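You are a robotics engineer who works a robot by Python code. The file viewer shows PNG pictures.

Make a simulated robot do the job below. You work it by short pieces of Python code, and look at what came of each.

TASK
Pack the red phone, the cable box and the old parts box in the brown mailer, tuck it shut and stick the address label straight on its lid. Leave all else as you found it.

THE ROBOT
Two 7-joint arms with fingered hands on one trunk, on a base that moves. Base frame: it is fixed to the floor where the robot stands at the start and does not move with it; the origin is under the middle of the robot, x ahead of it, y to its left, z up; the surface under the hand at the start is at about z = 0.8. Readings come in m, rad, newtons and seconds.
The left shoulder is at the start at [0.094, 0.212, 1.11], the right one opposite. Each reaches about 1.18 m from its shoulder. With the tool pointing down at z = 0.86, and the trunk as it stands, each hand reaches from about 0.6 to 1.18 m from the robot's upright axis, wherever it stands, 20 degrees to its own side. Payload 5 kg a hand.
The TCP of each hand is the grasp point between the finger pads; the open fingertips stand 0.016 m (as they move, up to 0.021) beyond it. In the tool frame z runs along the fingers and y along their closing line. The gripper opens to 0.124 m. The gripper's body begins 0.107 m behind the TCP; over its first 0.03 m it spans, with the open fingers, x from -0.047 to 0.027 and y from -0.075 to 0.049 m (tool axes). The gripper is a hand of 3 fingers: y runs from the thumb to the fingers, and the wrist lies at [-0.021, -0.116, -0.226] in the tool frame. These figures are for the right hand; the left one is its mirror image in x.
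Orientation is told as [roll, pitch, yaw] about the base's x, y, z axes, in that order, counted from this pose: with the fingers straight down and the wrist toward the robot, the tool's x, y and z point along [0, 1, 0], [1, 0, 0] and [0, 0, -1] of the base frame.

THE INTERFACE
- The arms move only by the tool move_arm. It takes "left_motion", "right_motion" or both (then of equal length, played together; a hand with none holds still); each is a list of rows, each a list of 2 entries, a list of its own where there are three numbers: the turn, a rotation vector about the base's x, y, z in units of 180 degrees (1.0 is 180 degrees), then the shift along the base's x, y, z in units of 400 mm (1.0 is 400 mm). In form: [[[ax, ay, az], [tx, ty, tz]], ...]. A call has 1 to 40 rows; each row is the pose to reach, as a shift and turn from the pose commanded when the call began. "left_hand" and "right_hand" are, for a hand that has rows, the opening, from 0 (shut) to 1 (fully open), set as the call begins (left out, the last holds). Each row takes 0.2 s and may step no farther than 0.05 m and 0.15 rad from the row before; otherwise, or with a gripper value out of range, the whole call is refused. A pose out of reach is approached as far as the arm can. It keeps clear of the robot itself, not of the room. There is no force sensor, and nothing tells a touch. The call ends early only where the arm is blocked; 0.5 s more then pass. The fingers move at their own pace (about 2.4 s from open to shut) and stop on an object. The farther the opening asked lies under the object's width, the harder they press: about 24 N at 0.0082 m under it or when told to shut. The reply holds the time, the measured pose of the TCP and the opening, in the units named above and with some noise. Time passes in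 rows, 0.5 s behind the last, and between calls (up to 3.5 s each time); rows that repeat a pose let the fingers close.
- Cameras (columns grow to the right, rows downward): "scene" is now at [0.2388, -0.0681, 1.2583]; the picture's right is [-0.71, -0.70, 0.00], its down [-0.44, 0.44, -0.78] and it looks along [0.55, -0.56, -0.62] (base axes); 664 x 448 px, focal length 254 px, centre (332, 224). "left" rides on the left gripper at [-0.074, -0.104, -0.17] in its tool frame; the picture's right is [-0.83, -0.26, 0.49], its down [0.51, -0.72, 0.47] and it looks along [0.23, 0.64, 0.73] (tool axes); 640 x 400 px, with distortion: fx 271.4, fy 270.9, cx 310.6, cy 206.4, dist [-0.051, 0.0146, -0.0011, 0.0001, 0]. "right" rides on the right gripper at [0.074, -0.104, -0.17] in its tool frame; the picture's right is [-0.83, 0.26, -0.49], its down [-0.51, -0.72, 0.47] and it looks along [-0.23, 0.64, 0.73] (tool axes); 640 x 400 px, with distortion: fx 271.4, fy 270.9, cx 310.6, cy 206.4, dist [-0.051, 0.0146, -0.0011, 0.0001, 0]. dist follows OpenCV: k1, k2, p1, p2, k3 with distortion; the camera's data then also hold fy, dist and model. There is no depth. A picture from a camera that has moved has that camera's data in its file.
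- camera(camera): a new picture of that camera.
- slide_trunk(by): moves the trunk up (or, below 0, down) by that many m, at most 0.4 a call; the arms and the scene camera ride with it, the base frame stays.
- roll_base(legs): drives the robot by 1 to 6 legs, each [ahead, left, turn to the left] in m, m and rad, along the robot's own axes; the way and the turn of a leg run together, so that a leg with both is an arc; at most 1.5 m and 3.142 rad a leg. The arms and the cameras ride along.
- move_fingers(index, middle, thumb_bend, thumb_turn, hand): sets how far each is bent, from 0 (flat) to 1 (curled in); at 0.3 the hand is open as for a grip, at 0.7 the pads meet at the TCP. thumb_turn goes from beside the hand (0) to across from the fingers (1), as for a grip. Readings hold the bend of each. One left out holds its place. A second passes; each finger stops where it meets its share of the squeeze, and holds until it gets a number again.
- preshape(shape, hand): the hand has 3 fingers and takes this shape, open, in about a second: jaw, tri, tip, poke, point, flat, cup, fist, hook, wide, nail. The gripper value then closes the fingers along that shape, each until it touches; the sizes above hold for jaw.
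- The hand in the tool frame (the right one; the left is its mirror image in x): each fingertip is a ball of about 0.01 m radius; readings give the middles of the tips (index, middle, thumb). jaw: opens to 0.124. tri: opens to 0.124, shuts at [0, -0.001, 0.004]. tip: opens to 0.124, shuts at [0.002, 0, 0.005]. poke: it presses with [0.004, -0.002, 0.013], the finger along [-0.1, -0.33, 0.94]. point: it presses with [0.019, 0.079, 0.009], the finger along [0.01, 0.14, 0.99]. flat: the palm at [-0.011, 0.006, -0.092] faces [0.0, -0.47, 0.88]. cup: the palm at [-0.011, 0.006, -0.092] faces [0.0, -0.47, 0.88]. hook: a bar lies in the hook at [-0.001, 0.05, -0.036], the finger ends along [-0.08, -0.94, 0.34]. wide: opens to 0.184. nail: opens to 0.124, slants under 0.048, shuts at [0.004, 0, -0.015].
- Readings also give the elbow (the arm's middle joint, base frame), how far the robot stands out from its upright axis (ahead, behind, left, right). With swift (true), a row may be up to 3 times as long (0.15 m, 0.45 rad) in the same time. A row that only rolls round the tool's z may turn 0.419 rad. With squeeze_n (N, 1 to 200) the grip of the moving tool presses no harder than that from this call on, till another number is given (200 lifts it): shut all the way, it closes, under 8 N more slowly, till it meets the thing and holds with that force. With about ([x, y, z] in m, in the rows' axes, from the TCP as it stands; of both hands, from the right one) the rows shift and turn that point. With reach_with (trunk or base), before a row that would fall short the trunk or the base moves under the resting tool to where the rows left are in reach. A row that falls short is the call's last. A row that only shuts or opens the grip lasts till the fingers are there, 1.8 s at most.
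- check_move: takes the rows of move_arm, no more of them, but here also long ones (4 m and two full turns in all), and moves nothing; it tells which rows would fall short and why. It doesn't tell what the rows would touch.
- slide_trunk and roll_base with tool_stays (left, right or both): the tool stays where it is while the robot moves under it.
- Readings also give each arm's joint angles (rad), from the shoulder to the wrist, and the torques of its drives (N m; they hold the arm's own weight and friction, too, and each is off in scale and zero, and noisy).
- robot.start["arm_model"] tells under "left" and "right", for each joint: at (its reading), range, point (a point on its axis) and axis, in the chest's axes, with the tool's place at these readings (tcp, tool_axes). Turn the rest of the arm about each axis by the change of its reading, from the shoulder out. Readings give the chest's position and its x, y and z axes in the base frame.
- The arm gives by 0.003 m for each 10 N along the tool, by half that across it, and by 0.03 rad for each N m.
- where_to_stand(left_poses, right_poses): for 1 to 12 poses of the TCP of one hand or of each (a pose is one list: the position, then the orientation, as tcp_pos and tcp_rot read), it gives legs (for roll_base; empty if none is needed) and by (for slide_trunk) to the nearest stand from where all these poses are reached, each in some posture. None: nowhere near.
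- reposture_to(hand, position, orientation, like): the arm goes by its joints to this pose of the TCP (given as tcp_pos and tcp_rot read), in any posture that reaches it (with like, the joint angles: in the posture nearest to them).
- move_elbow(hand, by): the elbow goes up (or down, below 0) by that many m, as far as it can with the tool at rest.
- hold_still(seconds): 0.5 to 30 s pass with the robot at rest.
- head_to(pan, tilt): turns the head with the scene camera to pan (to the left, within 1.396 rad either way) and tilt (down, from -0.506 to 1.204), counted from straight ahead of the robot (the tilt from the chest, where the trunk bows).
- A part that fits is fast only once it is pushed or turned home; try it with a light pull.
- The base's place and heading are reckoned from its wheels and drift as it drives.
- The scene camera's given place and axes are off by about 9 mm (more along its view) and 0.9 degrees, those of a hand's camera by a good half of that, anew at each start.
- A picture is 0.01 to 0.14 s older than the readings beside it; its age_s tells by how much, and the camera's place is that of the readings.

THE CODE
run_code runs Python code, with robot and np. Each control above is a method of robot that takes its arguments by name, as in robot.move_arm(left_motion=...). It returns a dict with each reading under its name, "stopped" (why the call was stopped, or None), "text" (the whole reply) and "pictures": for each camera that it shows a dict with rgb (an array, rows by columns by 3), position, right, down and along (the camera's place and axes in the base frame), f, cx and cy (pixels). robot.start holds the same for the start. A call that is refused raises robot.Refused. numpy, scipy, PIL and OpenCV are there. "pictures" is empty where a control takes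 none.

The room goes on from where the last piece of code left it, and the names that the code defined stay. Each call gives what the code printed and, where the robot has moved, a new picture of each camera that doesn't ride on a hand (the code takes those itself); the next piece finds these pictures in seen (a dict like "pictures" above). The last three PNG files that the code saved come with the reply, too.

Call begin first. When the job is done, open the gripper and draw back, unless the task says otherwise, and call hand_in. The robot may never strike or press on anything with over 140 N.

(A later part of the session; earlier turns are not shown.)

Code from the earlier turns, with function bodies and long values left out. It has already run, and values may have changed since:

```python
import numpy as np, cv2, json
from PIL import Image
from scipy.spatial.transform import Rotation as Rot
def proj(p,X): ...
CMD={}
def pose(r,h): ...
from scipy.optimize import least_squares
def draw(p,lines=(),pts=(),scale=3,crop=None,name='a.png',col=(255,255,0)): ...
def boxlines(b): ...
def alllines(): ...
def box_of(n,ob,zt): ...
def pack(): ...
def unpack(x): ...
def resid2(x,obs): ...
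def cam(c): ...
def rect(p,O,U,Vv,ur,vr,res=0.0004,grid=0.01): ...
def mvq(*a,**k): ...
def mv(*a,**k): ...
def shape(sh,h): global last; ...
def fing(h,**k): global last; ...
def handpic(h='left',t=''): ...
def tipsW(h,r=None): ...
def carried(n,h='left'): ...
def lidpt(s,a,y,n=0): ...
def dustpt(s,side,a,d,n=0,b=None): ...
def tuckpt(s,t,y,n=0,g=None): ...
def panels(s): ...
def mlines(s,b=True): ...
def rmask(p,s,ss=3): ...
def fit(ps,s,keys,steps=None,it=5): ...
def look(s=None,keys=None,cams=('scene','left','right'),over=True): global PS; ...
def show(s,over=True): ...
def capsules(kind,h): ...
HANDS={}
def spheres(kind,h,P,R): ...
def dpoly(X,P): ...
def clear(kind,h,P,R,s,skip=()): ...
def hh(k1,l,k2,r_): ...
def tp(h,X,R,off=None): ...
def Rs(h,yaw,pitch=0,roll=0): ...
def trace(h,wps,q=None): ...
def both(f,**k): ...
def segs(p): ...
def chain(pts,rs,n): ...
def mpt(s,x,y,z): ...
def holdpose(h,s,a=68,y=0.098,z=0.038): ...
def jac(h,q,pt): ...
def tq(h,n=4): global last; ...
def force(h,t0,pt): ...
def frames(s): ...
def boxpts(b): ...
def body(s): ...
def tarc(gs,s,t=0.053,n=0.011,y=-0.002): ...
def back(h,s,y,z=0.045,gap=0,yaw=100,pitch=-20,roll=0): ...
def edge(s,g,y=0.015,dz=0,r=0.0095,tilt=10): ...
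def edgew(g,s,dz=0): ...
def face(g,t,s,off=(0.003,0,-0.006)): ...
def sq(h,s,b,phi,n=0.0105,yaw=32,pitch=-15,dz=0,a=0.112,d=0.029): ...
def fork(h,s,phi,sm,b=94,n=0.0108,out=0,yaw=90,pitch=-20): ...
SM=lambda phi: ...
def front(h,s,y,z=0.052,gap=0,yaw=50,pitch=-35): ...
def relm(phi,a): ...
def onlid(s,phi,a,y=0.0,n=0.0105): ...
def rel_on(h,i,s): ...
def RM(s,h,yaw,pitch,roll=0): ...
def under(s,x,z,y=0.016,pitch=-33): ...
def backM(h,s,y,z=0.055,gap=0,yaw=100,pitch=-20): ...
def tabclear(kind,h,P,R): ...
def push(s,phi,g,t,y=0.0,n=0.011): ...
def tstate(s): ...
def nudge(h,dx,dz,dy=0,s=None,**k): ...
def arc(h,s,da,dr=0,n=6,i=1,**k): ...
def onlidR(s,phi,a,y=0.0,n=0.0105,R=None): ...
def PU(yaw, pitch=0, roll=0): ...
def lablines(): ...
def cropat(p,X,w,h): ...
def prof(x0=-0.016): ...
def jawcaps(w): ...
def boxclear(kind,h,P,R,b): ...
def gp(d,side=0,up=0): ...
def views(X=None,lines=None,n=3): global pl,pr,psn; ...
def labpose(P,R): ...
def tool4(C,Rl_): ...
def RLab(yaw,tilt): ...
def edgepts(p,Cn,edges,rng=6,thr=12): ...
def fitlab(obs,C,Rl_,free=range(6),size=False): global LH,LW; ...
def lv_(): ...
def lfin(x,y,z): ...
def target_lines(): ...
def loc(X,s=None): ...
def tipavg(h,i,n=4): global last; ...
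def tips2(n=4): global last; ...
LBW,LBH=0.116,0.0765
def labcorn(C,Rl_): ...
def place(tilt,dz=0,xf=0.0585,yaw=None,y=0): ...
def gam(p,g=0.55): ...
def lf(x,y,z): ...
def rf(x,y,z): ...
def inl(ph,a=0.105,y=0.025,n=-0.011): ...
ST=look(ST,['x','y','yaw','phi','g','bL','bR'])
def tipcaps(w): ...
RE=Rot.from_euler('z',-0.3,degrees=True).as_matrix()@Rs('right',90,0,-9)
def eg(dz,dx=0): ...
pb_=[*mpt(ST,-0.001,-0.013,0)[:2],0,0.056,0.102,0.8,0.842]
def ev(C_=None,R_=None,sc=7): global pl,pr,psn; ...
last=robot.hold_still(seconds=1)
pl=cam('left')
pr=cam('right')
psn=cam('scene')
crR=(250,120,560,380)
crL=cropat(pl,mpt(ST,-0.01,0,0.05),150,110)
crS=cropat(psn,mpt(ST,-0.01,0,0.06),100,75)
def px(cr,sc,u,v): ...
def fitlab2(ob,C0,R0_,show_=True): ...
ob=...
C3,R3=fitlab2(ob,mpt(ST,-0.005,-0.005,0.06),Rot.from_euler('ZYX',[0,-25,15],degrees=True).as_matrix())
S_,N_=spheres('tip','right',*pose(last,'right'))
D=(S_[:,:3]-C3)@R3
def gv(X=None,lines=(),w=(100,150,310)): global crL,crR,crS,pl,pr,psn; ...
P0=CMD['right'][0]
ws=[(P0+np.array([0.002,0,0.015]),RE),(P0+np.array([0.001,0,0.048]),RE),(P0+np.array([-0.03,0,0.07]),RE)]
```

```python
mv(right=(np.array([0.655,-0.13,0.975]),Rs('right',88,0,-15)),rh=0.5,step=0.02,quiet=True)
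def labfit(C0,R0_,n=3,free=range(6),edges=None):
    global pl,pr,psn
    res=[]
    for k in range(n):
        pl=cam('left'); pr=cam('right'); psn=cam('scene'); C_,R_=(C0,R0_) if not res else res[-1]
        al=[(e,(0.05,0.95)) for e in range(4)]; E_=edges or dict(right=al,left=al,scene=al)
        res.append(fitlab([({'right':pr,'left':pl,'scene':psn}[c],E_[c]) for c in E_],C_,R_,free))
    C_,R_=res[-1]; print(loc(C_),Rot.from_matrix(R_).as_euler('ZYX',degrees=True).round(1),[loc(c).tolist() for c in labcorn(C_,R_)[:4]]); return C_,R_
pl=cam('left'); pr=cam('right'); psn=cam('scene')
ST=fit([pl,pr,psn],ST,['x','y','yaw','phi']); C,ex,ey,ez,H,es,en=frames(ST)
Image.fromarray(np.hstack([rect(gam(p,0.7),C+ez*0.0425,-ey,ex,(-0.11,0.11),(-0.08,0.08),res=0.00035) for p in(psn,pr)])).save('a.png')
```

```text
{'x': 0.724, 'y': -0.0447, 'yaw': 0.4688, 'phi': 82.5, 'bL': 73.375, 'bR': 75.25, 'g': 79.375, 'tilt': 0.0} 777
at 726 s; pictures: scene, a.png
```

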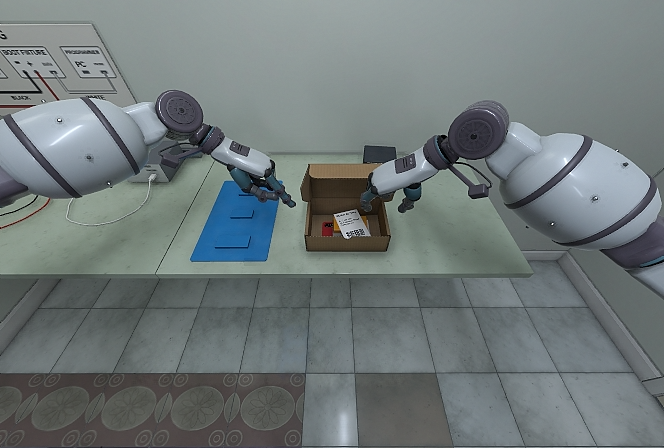

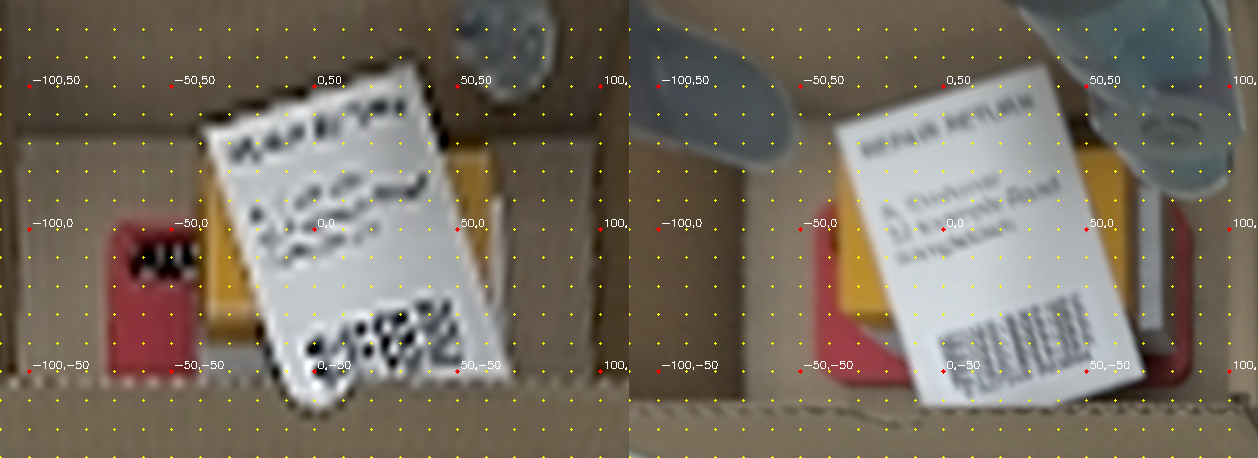

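```python
C4,R4=labfit(mpt(ST,-0.008,-0.0165,0.0425),RLab(17.5,0),free=[0,1,2,5],edges=dict(right=[(0,(0.05,0.7)),(1,(0.05,0.95)),(2,(0.05,0.85)),(3,(0.6,0.95))],scene=[(0,(0.15,0.95)),(1,(0.05,0.95)),(2,(0.05,0.8))]))
def tipcaps(w):
    f=w/0.041
    def ch(pts,rs,n): return [(pts[i],pts[i+1],rs[i],n+str(i)) for i in range(len(pts)-1)]
    yt=0.01+w/2
    C_=ch([(0.019,0.039,-0.097),(0.009,0.046+0.015*f,-0.039-0.0045*f),(0.003,yt+0.0165-0.0015*f,-0.007-0.0015*f),(0.0,yt,0.005)],[0.012,0.0105,0.0098],'idx')
    C_+=ch([(-0.013,0.04,-0.095),(-0.014,0.040,-0.038),(-0.014,0.006,-0.040),(-0.013,-0.004,-0.06)],[0.012,0.011,0.01],'mid')
    C_+=ch([(0,-0.035,-0.115),(0,-0.036-0.014*f,-0.061),(0,-yt-0.009,-0.022),(0,-yt,0.003)],[0.019,0.013,0.011],'th')
    return C_
HANDS['tip']=tipcaps(0.06); IT=np.array([0,0.04,0.005])
def sc(x,y,z,R): return tp('right',mpt(ST,x,y,z),R,IT)
lb4=[C4[0],C4[1],Rot.from_matrix(R4).as_euler('ZYX')[0],LBW,LBH,0.8422,0.8428]
cb_=[*mpt(ST,-0.002,-0.013,0)[:2],0,0.053,0.112,0.8,0.828]; ph_=[*mpt(ST,-0.002,0,0)[:2],0,0.071,0.148,0.8,0.815]
for yaw,pitch,roll in [(90,45,-9),(90,45,-15),(80,45,-9),(90,55,-10),(80,55,-10),(70,50,-5)]:
    R_=Rs('right',yaw,0,0)@Rot.from_euler('x',0).as_matrix(); R_=Rot.from_euler('y',roll,degrees=True).as_matrix()@Rs('right',yaw,pitch,0)
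    w=sc(-0.048,-0.009,0.030,R_); print(yaw,pitch,roll,clear('tip','right',*w,ST),'parts',boxclear('tip','right',*w,pb_),'lab',boxclear('tip','right',*w,lb4),'ph',boxclear('tip','right',*w,ph_)); trace('right',[w])
```

```text
d mm [ 1.   1.  -1.6] deg [0.   0.   0.78] rms 0.19 74
d mm [-0.  0.  0.] deg [0.   0.   0.04] rms 0.2 74
d mm [ 0.  0. -0.] deg [ 0.    0.   -0.01] rms 0.19 74
[-0.0073 -0.0153  0.0409] [18.3  0.   0. ] [[-0.0508, -0.0694, 0.0409], [0.0596, -0.0339, 0.0409], [0.0362, 0.0389, 0.0409], [-0.0742, 0.0034, 0.0409]]
90 45 -9 {'T': (24, 'wrist'), 'wF': (-7, 'idx0'), 'table': (19, 'idx1')} parts (9, 'idx2') lab (2, 'idx1') ph (8, 'idx2')
right [ 1.5   0.47 -1.27  1.74  0.94 -1.76 -0.4 ] marg 0.24 0.0 0.0
90 45 -15 {'wF': (-11, 'idx0'), 'table': (19, 'idx1')} parts (9, 'idx2') lab (2, 'idx1') ph (8, 'idx2')
right [ 1.47  0.49 -1.27  1.82  0.83 -1.75 -0.36] marg 0.26 0.0 0.0
80 45 -9 {'T': (15, 'wrist'), 'wF': (3, 'th2'), 'table': (20, 'idx1')} parts (7, 'idx1') lab (0, 'idx1') ph (7, 'idx1')
right [ 1.48  0.46 -1.24  1.72  0.95 -1.78 -0.26] marg 0.23 0.0 0.0
90 55 -10 {'T': (24, 'wrist'), 'wF': (-10, 'idx0'), 'table': (15, 'idx1')} parts (5, 'mid0') lab (2, 'idx2') ph (6, 'idx1')
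right [ 1.54  0.39 -1.36  1.69  0.88 -1.88 -0.36] marg 0.12 0.0 0.0
80 55 -10 {'T': (10, 'wrist'), 'wF': (3, 'idx0'), 'table': (16, 'idx1')} parts (4, 'mid0') lab (2, 'idx2') ph (4, 'idx1')
right [ 1.53  0.38 -1.32  1.65  0.91 -1.9  -0.22] marg 0.1 0.0 0.0
70 50 -5 {'T': (-14, 'wrist'), 'wF': (7, 'th2'), 'table': (18, 'idx1')} parts (-1, 'idx1') lab (1, 'idx1') ph (4, 'idx1')
right [ 1.51  0.4  -1.25  1.6   1.02 -1.87 -0.13] marg 0.14 0.0 0.0
at 726 s; pictures: none, as the robot has not moved
```

```python
RS_=Rot.from_euler('y',-7,degrees=True).as_matrix()@Rs('right',83,45,0)
wl=(np.array([0.66,0.25,0.97]),Rs('left',80,-8))
ws=[sc(-0.075,0.02,0.14,RS_),sc(-0.05,0.027,0.09,RS_),sc(-0.048,0.027,0.055,RS_),sc(-0.048,0.027,0.0285,RS_),sc(-0.048,-0.009,0.0285,RS_)]
ok=True
for w in ws:
    c_=clear('tip','right',*w,ST); o=[boxclear('tip','right',*w,b) for b in(pb_,lb4,cb_,ph_)]; h_=hh('point',wl,'tip',w); print(c_,o,h_)
    ok&=min([v[0] for v in c_.values()]+[9])>=1 and h_[0]>20
trace('right',ws); print(ok)
if ok:
    mv(left=wl,quiet=True)
    mv(right=ws[0],rh=0.5,step=0.02,rstep=0.08)
    mv(right=ws[1:3],step=0.01); gv(mpt(ST,-0.04,0.01,0.05),[labcorn(C4,R4)])
```

```text
{} [(98, 'idx1'), (89, 'idx2'), (111, 'idx1'), (120, 'idx1')] (101, 'idx2', 'palm')
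{'L': (23, 'palm'), 'T': (7, 'palm'), 'wF': (18, 'idx1')} [(43, 'idx2'), (40, 'idx2'), (55, 'idx1'), (66, 'idx1')] (89, 'idx2', 'palm')
{'L': (25, 'palm'), 'T': (10, 'palm'), 'wL': (19, 'idx0'), 'wF': (9, 'idx0')} [(13, 'idx2'), (9, 'idx2'), (23, 'idx1'), (31, 'idx1')] (95, 'idx2', 'palm')
{'T': (11, 'wrist'), 'wL': (11, 'idx0'), 'wF': (2, 'idx0'), 'table': (18, 'idx1')} [(9, 'idx2'), (10, 'idx2'), (10, 'idx2'), (7, 'idx1')] (100, 'idx2', 'palm')
{'T': (11, 'wrist'), 'wF': (2, 'idx0'), 'table': (18, 'idx1')} [(7, 'mid0'), (2, 'idx1'), (10, 'idx1'), (7, 'idx1')] (136, 'idx2', 'palm')
right [ 1.62  0.43 -1.22  1.8   1.12 -1.92 -0.2 ] marg 0.08 0.0 0.0
right [ 1.59  0.4  -1.26  1.71  1.06 -1.84 -0.25] marg 0.16 0.0 0.0
right [ 1.56  0.4  -1.29  1.68  1.03 -1.8  -0.26] marg 0.21 0.0 0.0
right [ 1.53  0.4  -1.31  1.66  1.   -1.76 -0.27] marg 0.24 0.0 0.0
right [ 1.53  0.47 -1.3   1.7   1.01 -1.75 -0.3 ] marg 0.26 0.0 0.0
True
right pos [ 0.6432 -0.0506  0.9709] rpy [-10.   43.7  76.1] w 0.0613 err [ 0.0012 -0.0007 -0.0003] rerr [ 0.  -0.3  0.1] j [1.738, 0.456, -1.367, 1.806, 1.218, -1.812, -0.15] elb [ 0.4997 -0.3911  1.1612]
t 730.0 stopped None
right pos [ 0.6686 -0.0431  0.8854] rpy [-10.   43.8  76. ] w 0.0613 err [-0.0003 -0.0004 -0.0008] rerr [-0.2 -0.2  0. ] j [1.714, 0.426, -1.497, 1.686, 1.162, -1.656, -0.187] elb [ 0.5018 -0.3788  1.1429]
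t 732.5 stopped None
[[-0.0005, 0.0414, 0.0058], [-0.0135, -0.0041, -0.0569], [-0.0007, -0.042, 0.0044]] [[-0.0475, 0.0268, 0.0527], [-0.0623, -0.0305, 0.1114]]
at 732 s; pictures: scene, a.png, b.png, c.png
```

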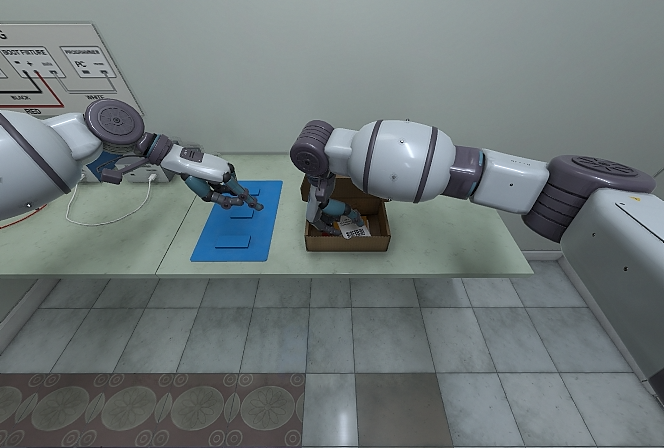

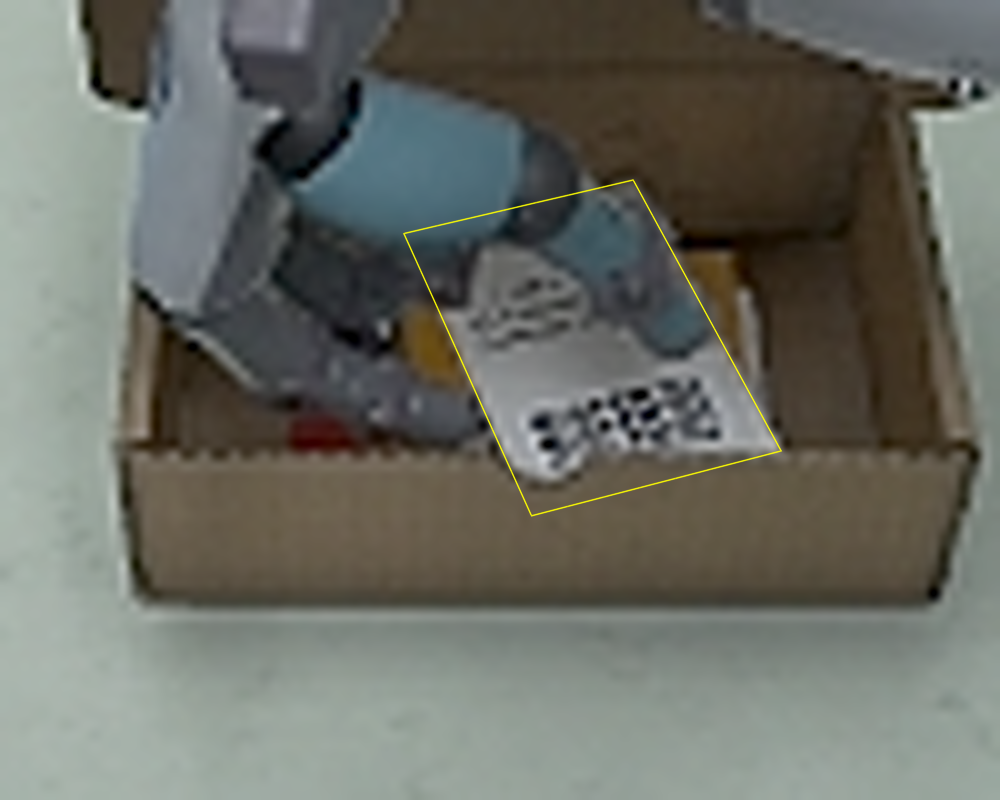

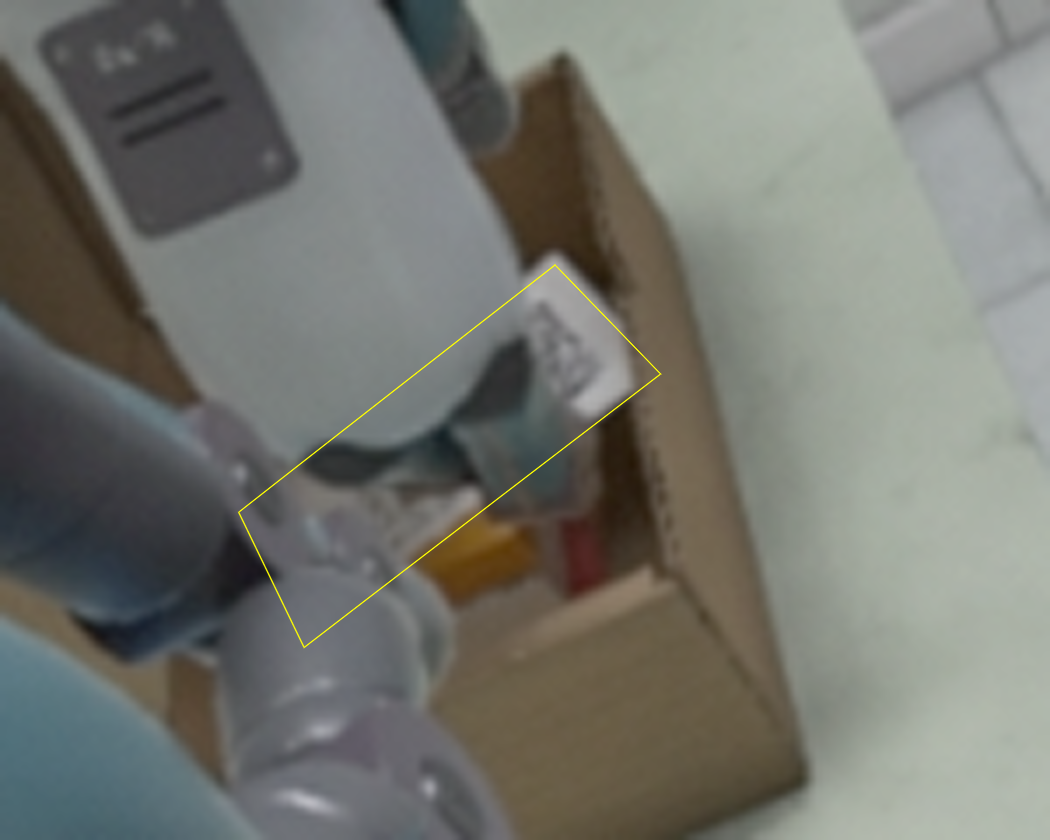

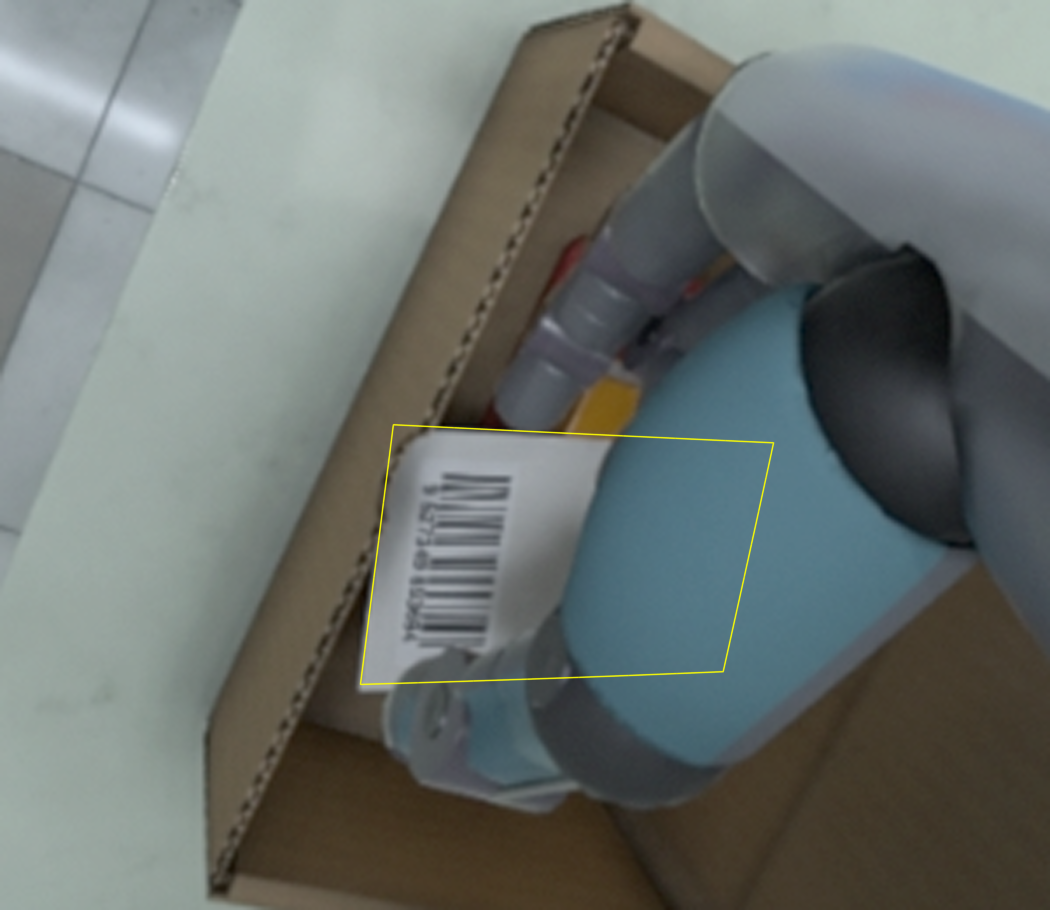

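```python
IT=np.array([-0.0005,0.0414,0.0058])
mv(right=sc(-0.047,0.027,0.0285,RS_),step=0.004,quiet=True)
mv(right=sc(-0.047,-0.010,0.0285,RS_),step=0.004)
gv(mpt(ST,-0.04,0.0,0.05),[labcorn(C4,R4)])
```

```text
right pos [ 0.6691 -0.08    0.8615] rpy [-10.   43.7  76.1] w 0.0613 err [-0.0004  0.0001  0.0003] rerr [-0.  -0.2  0.1] j [1.681, 0.492, -1.501, 1.707, 1.131, -1.62, -0.225] elb [ 0.4833 -0.4079  1.1334]
t 736.5 stopped None
[[-0.0005, 0.0414, 0.0058], [-0.0135, -0.0041, -0.0569], [-0.0007, -0.042, 0.0044]] [[-0.0473, -0.0099, 0.0288], [-0.062, -0.0674, 0.0875]]
at 737 s; pictures: scene, a.png, b.png, c.png
```

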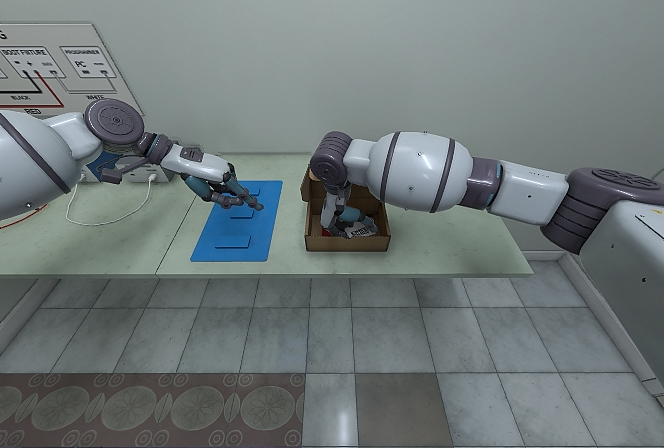

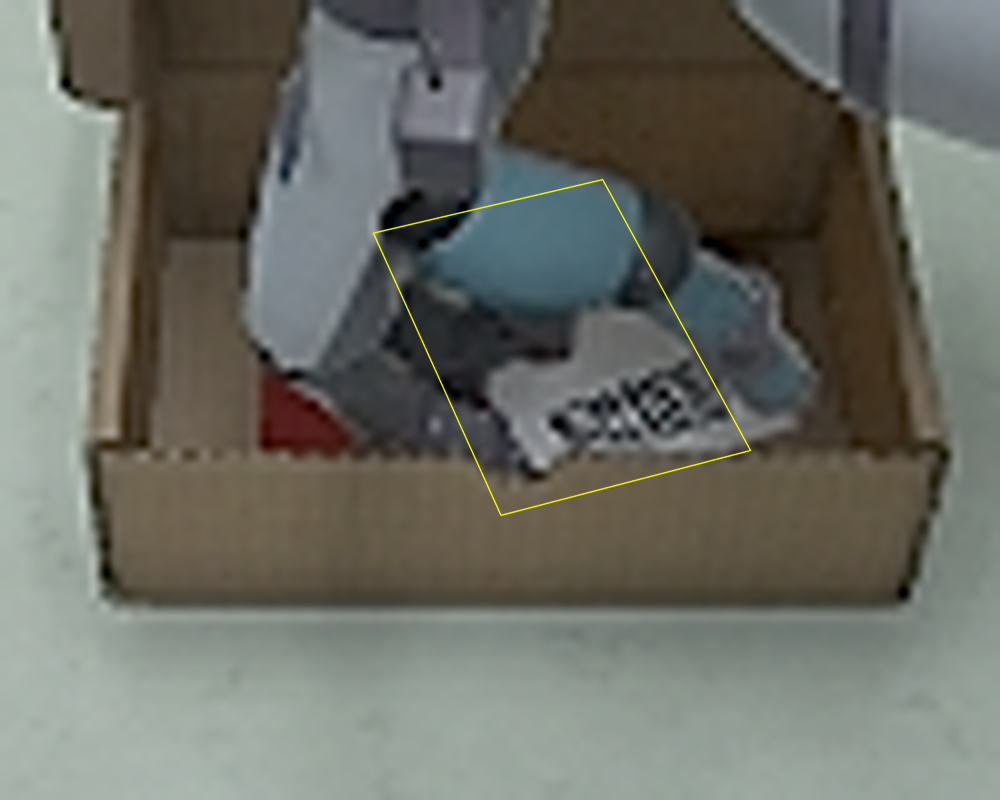

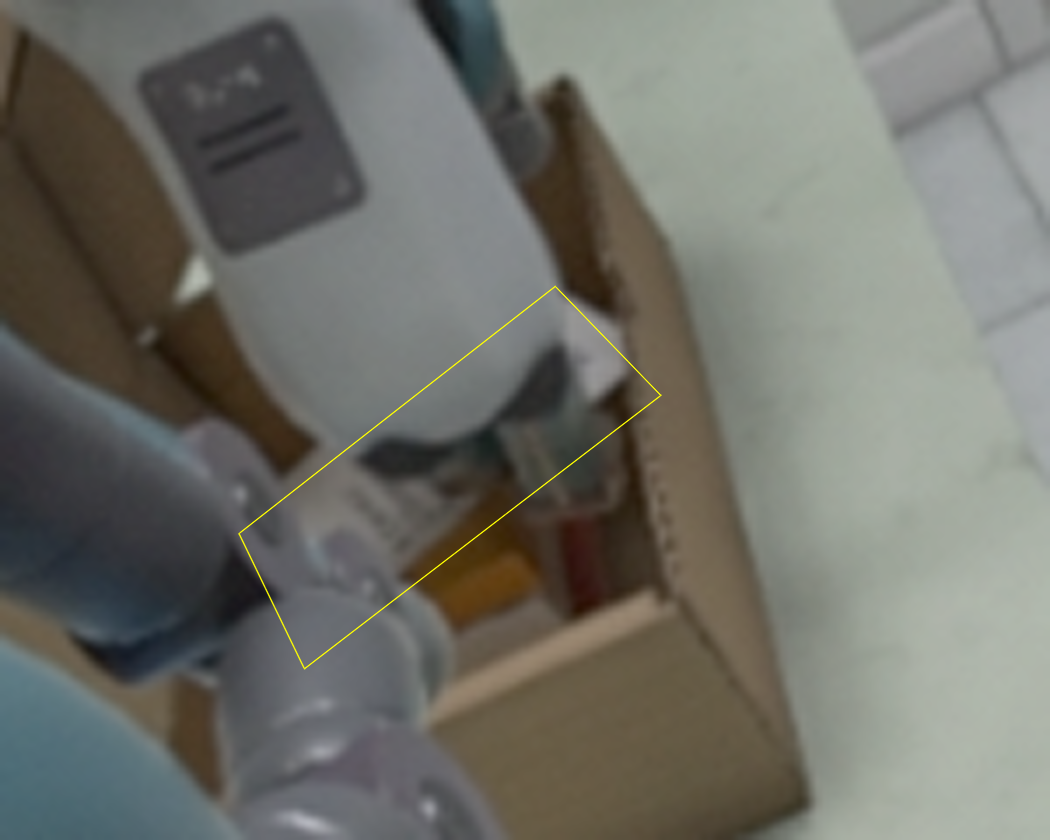

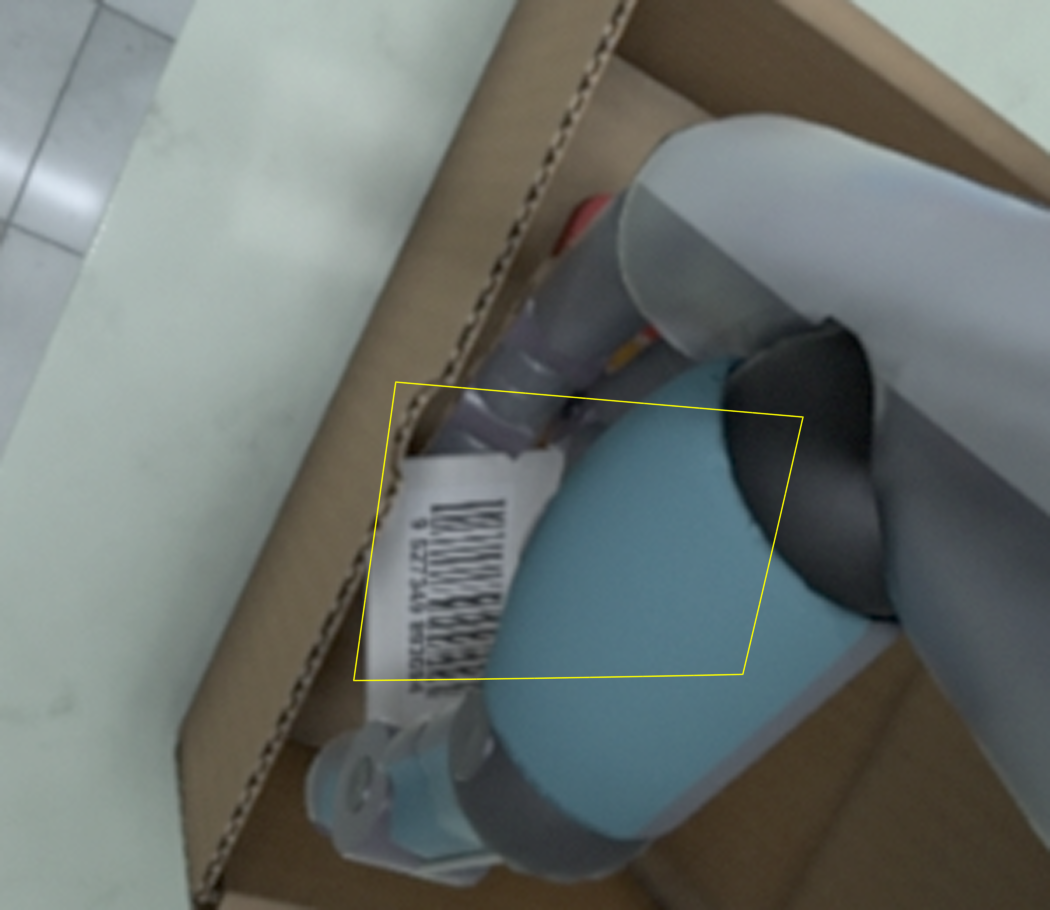

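```python
print(crR,crL,crS)
ob=[(pr,2,px(crR,3.5,410,458)),(pr,2,px(crR,3.5,490,454)),(pr,2,px(crR,3.5,555,449)),(pr,3,px(crR,3.5,365,600)),(pr,3,px(crR,3.5,368,720)),
    (psn,2,px(crS,10,490,380)),(psn,2,px(crS,10,535,468)),(psn,3,px(crS,10,790,425)),(psn,3,px(crS,10,720,450)),(psn,0,px(crS,10,750,262)),
    (pl,2,px(crL,7,405,570)),(pl,2,px(crL,7,470,515)),(pl,2,px(crL,7,610,395)),(pl,0,px(crL,7,295,490)),(pl,0,px(crL,7,335,455))]
C5,R5=fitlab2(ob,C4+np.array([0.003,-0.02,0]),R4)
for i in range(3): print('tip',i,(R5.T@(tipsW('right')[i]-C5)).round(4))
X=tipsW('right')[0]
draw(gam(pr),[labcorn(C5,R5)],tipsW('right'),scale=10,crop=cropat(pr,X+np.array([0.012,0.01,0.01]),110,90),name='c.png')
draw(gam(psn),[labcorn(C5,R5)],tipsW('right'),scale=14,crop=cropat(psn,X,70,55),name='a.png')
draw(gam(pl),[labcorn(C5,R5)],tipsW('right'),scale=10,crop=cropat(pl,X,100,80),name='b.png')
```

```text
(200, 89, 500, 349) (247, 93, 397, 213) (296, 191, 396, 271)
res [ 0.3  0.2  0.6  0.9 -0.8 -0.3  0.7 -0.2 -0.3  5.3 -0.9 -0.5  0.3 -1.1 -1.3]
[-0.0021 -0.0278  0.0382] [24.3  1.7 -0.9]
corners [[-0.0396, -0.0862, 0.0405], [0.0664, -0.0393, 0.0371], [0.0354, 0.0306, 0.0358], [-0.0706, -0.0163, 0.0392]]
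tip 0 [-0.0338  0.0348 -0.0098]
tip 1 [-0.0275  0.0412  0.0683]
tip 2 [-0.0722 -0.0128  0.047 ]
at 737 s; pictures: c.png, a.png, b.png
```

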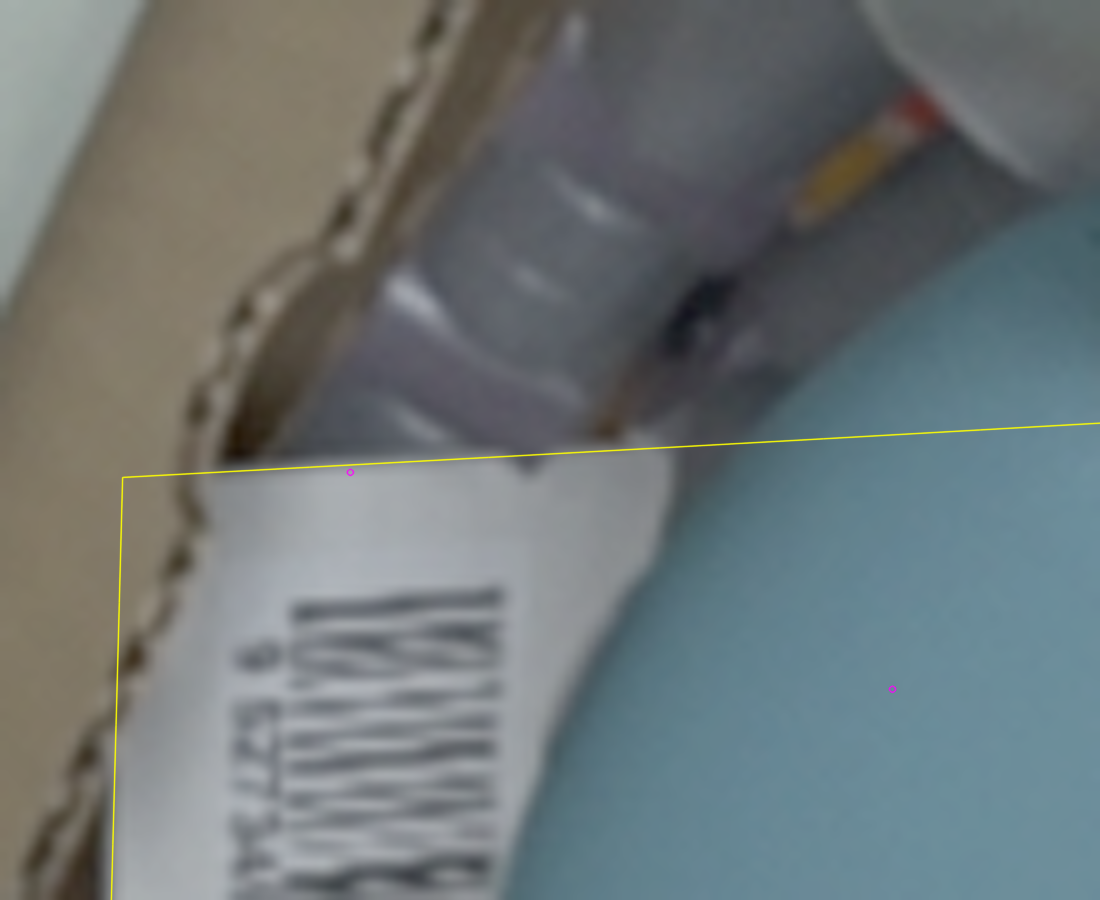

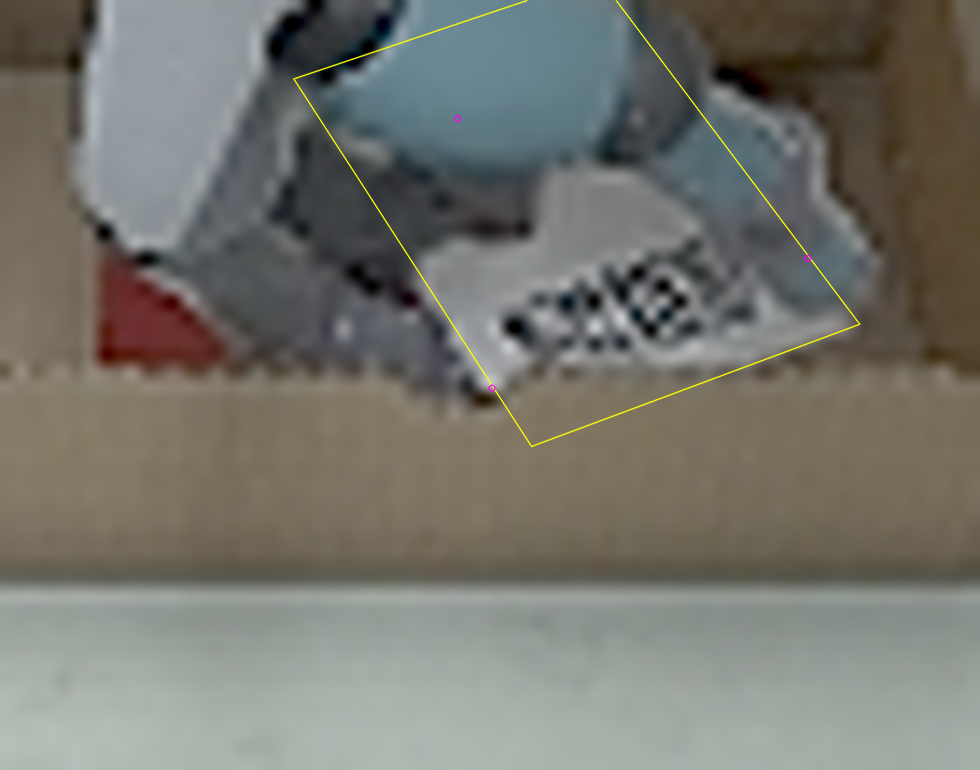

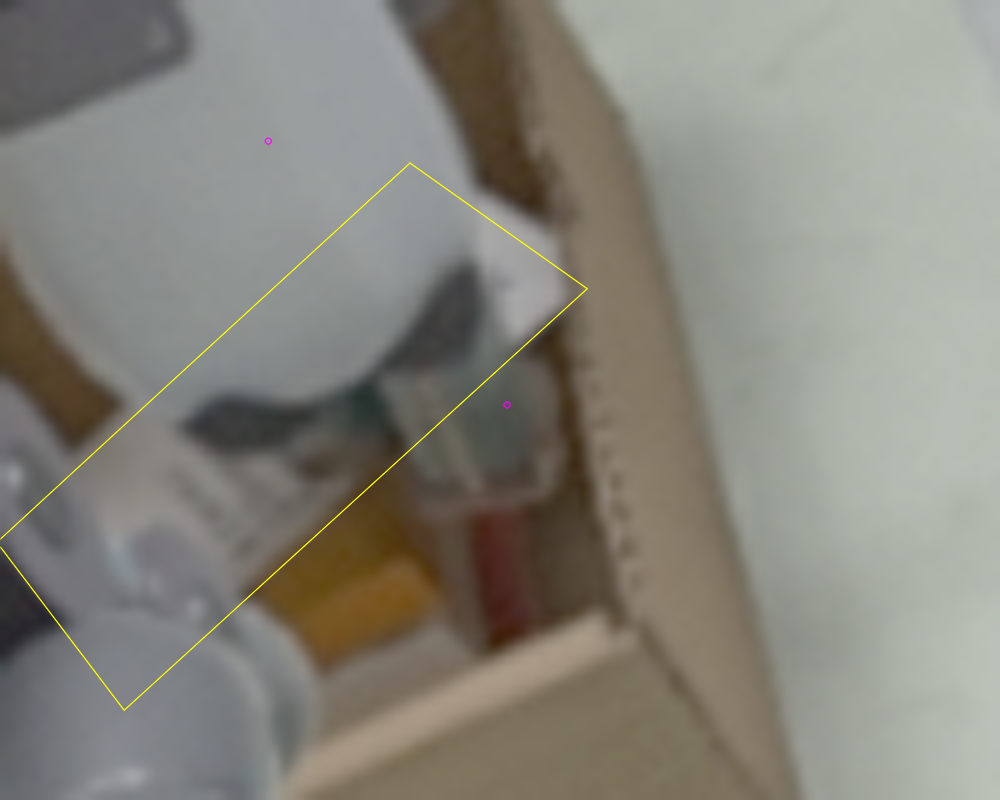

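```python
mv(right=sc(-0.047,-0.033,0.027,RS_),step=0.003)
gv(mpt(ST,-0.04,-0.03,0.05),[])
```

```text
right pos [ 0.6707 -0.1027  0.8595] rpy [-10.   43.7  76.1] w 0.0613 err [ 0.001   0.0003 -0.0002] rerr [ 0.  -0.3  0.1] j [1.686, 0.534, -1.511, 1.726, 1.136, -1.602, -0.243] elb [ 0.4769 -0.4262  1.1398]
t 738.4 stopped None
[[-0.0005, 0.0414, 0.0058], [-0.0135, -0.0041, -0.0569], [-0.0007, -0.042, 0.0044]] [[-0.0458, -0.0327, 0.0268], [-0.0606, -0.0902, 0.0854]]
at 738 s; pictures: scene, a.png, b.png, c.png
```

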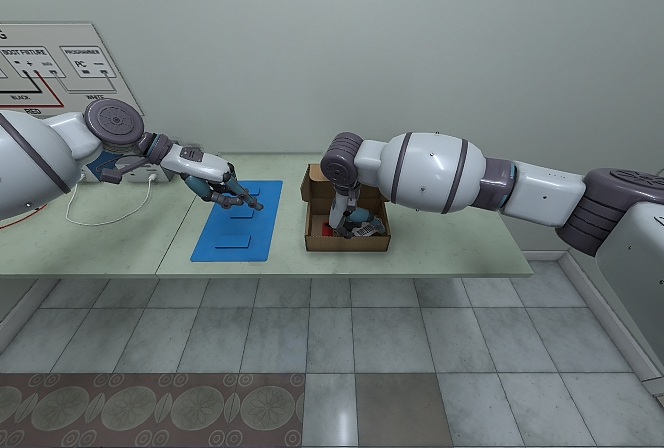

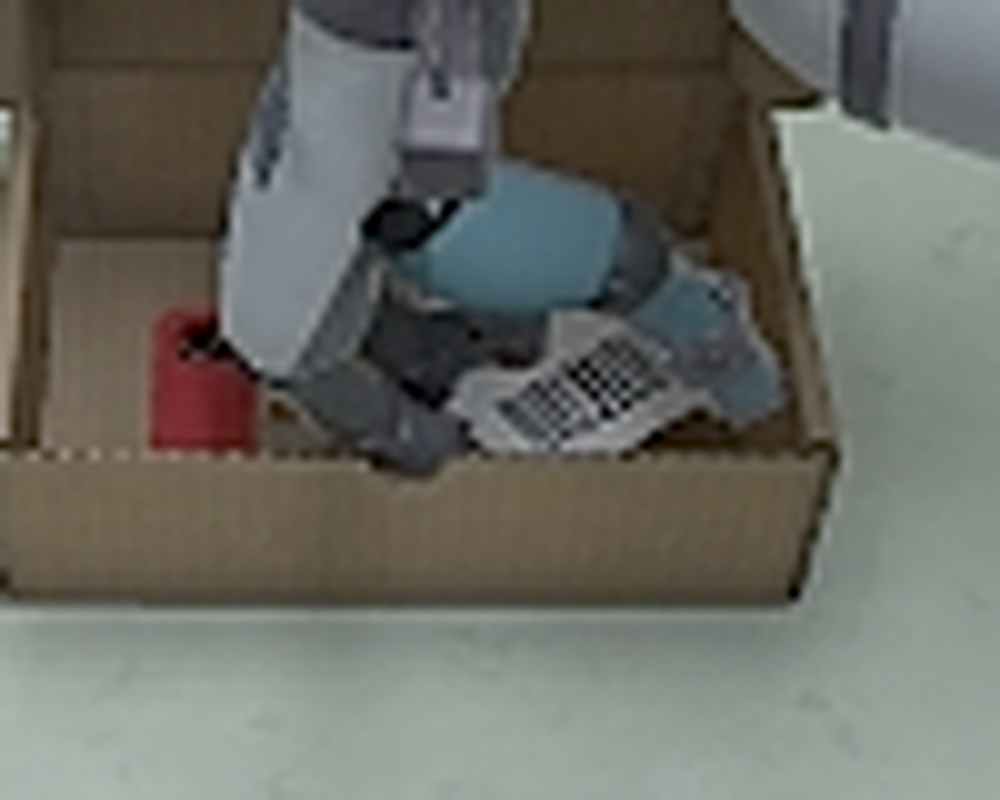

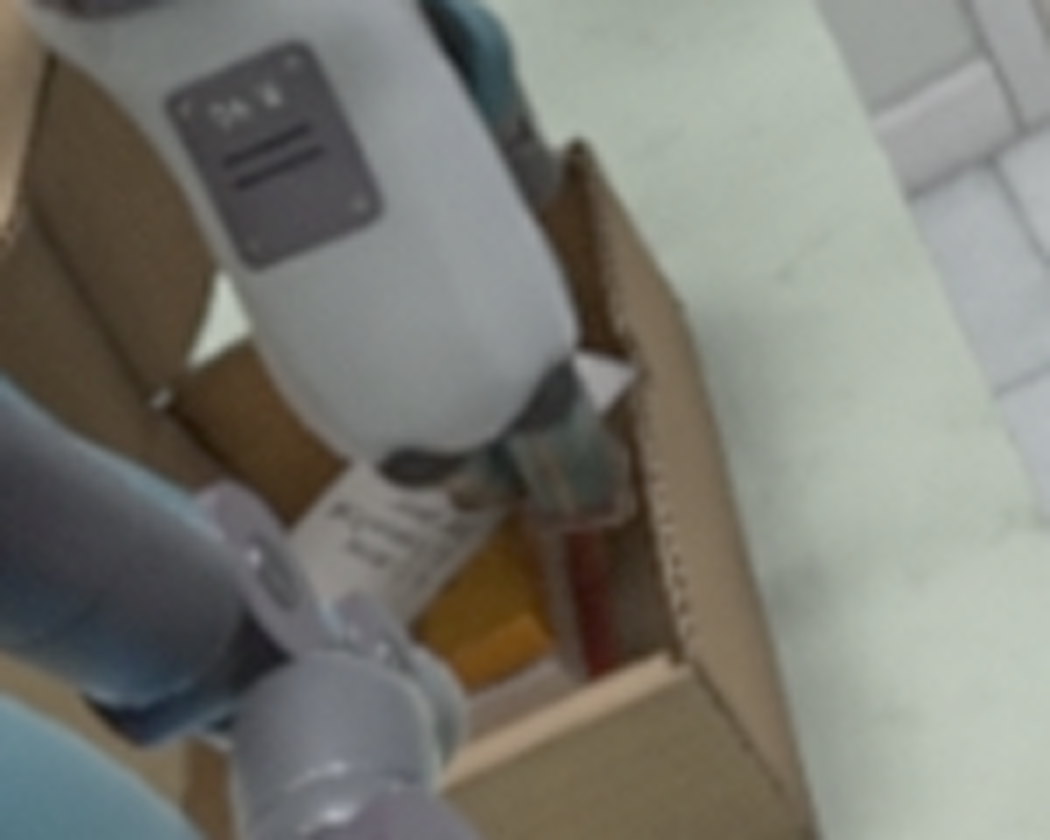

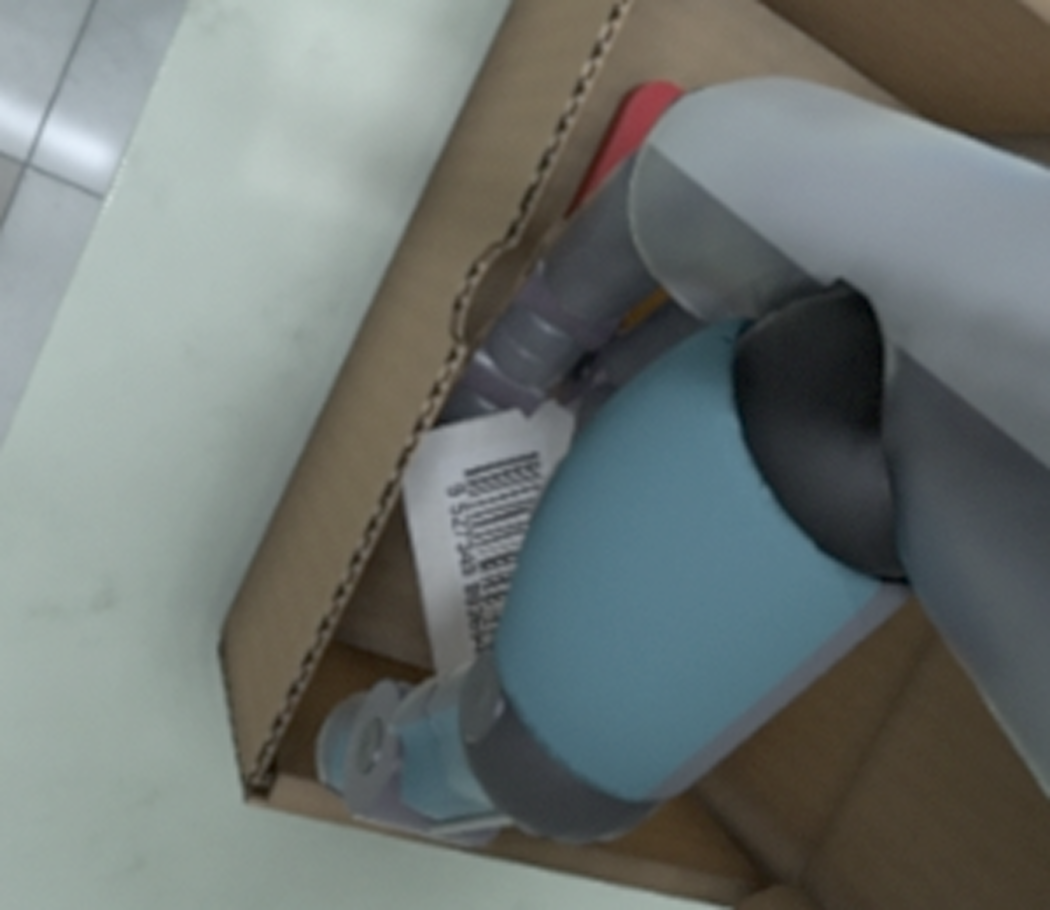

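```python
import inspect
pl=cam('left'); pr=cam('right'); psn=cam('scene')
from PIL import Image
Image.fromarray(pl['rgb']).resize((1280,800),Image.LANCZOS).save('a.png')
Image.fromarray(pr['rgb']).resize((1280,800),Image.LANCZOS).save('b.png')
Image.fromarray(psn['rgb']).resize((1328,896),Image.LANCZOS).save('c.png')
```

```text
at 738 s; pictures: a.png, b.png, c.png
```

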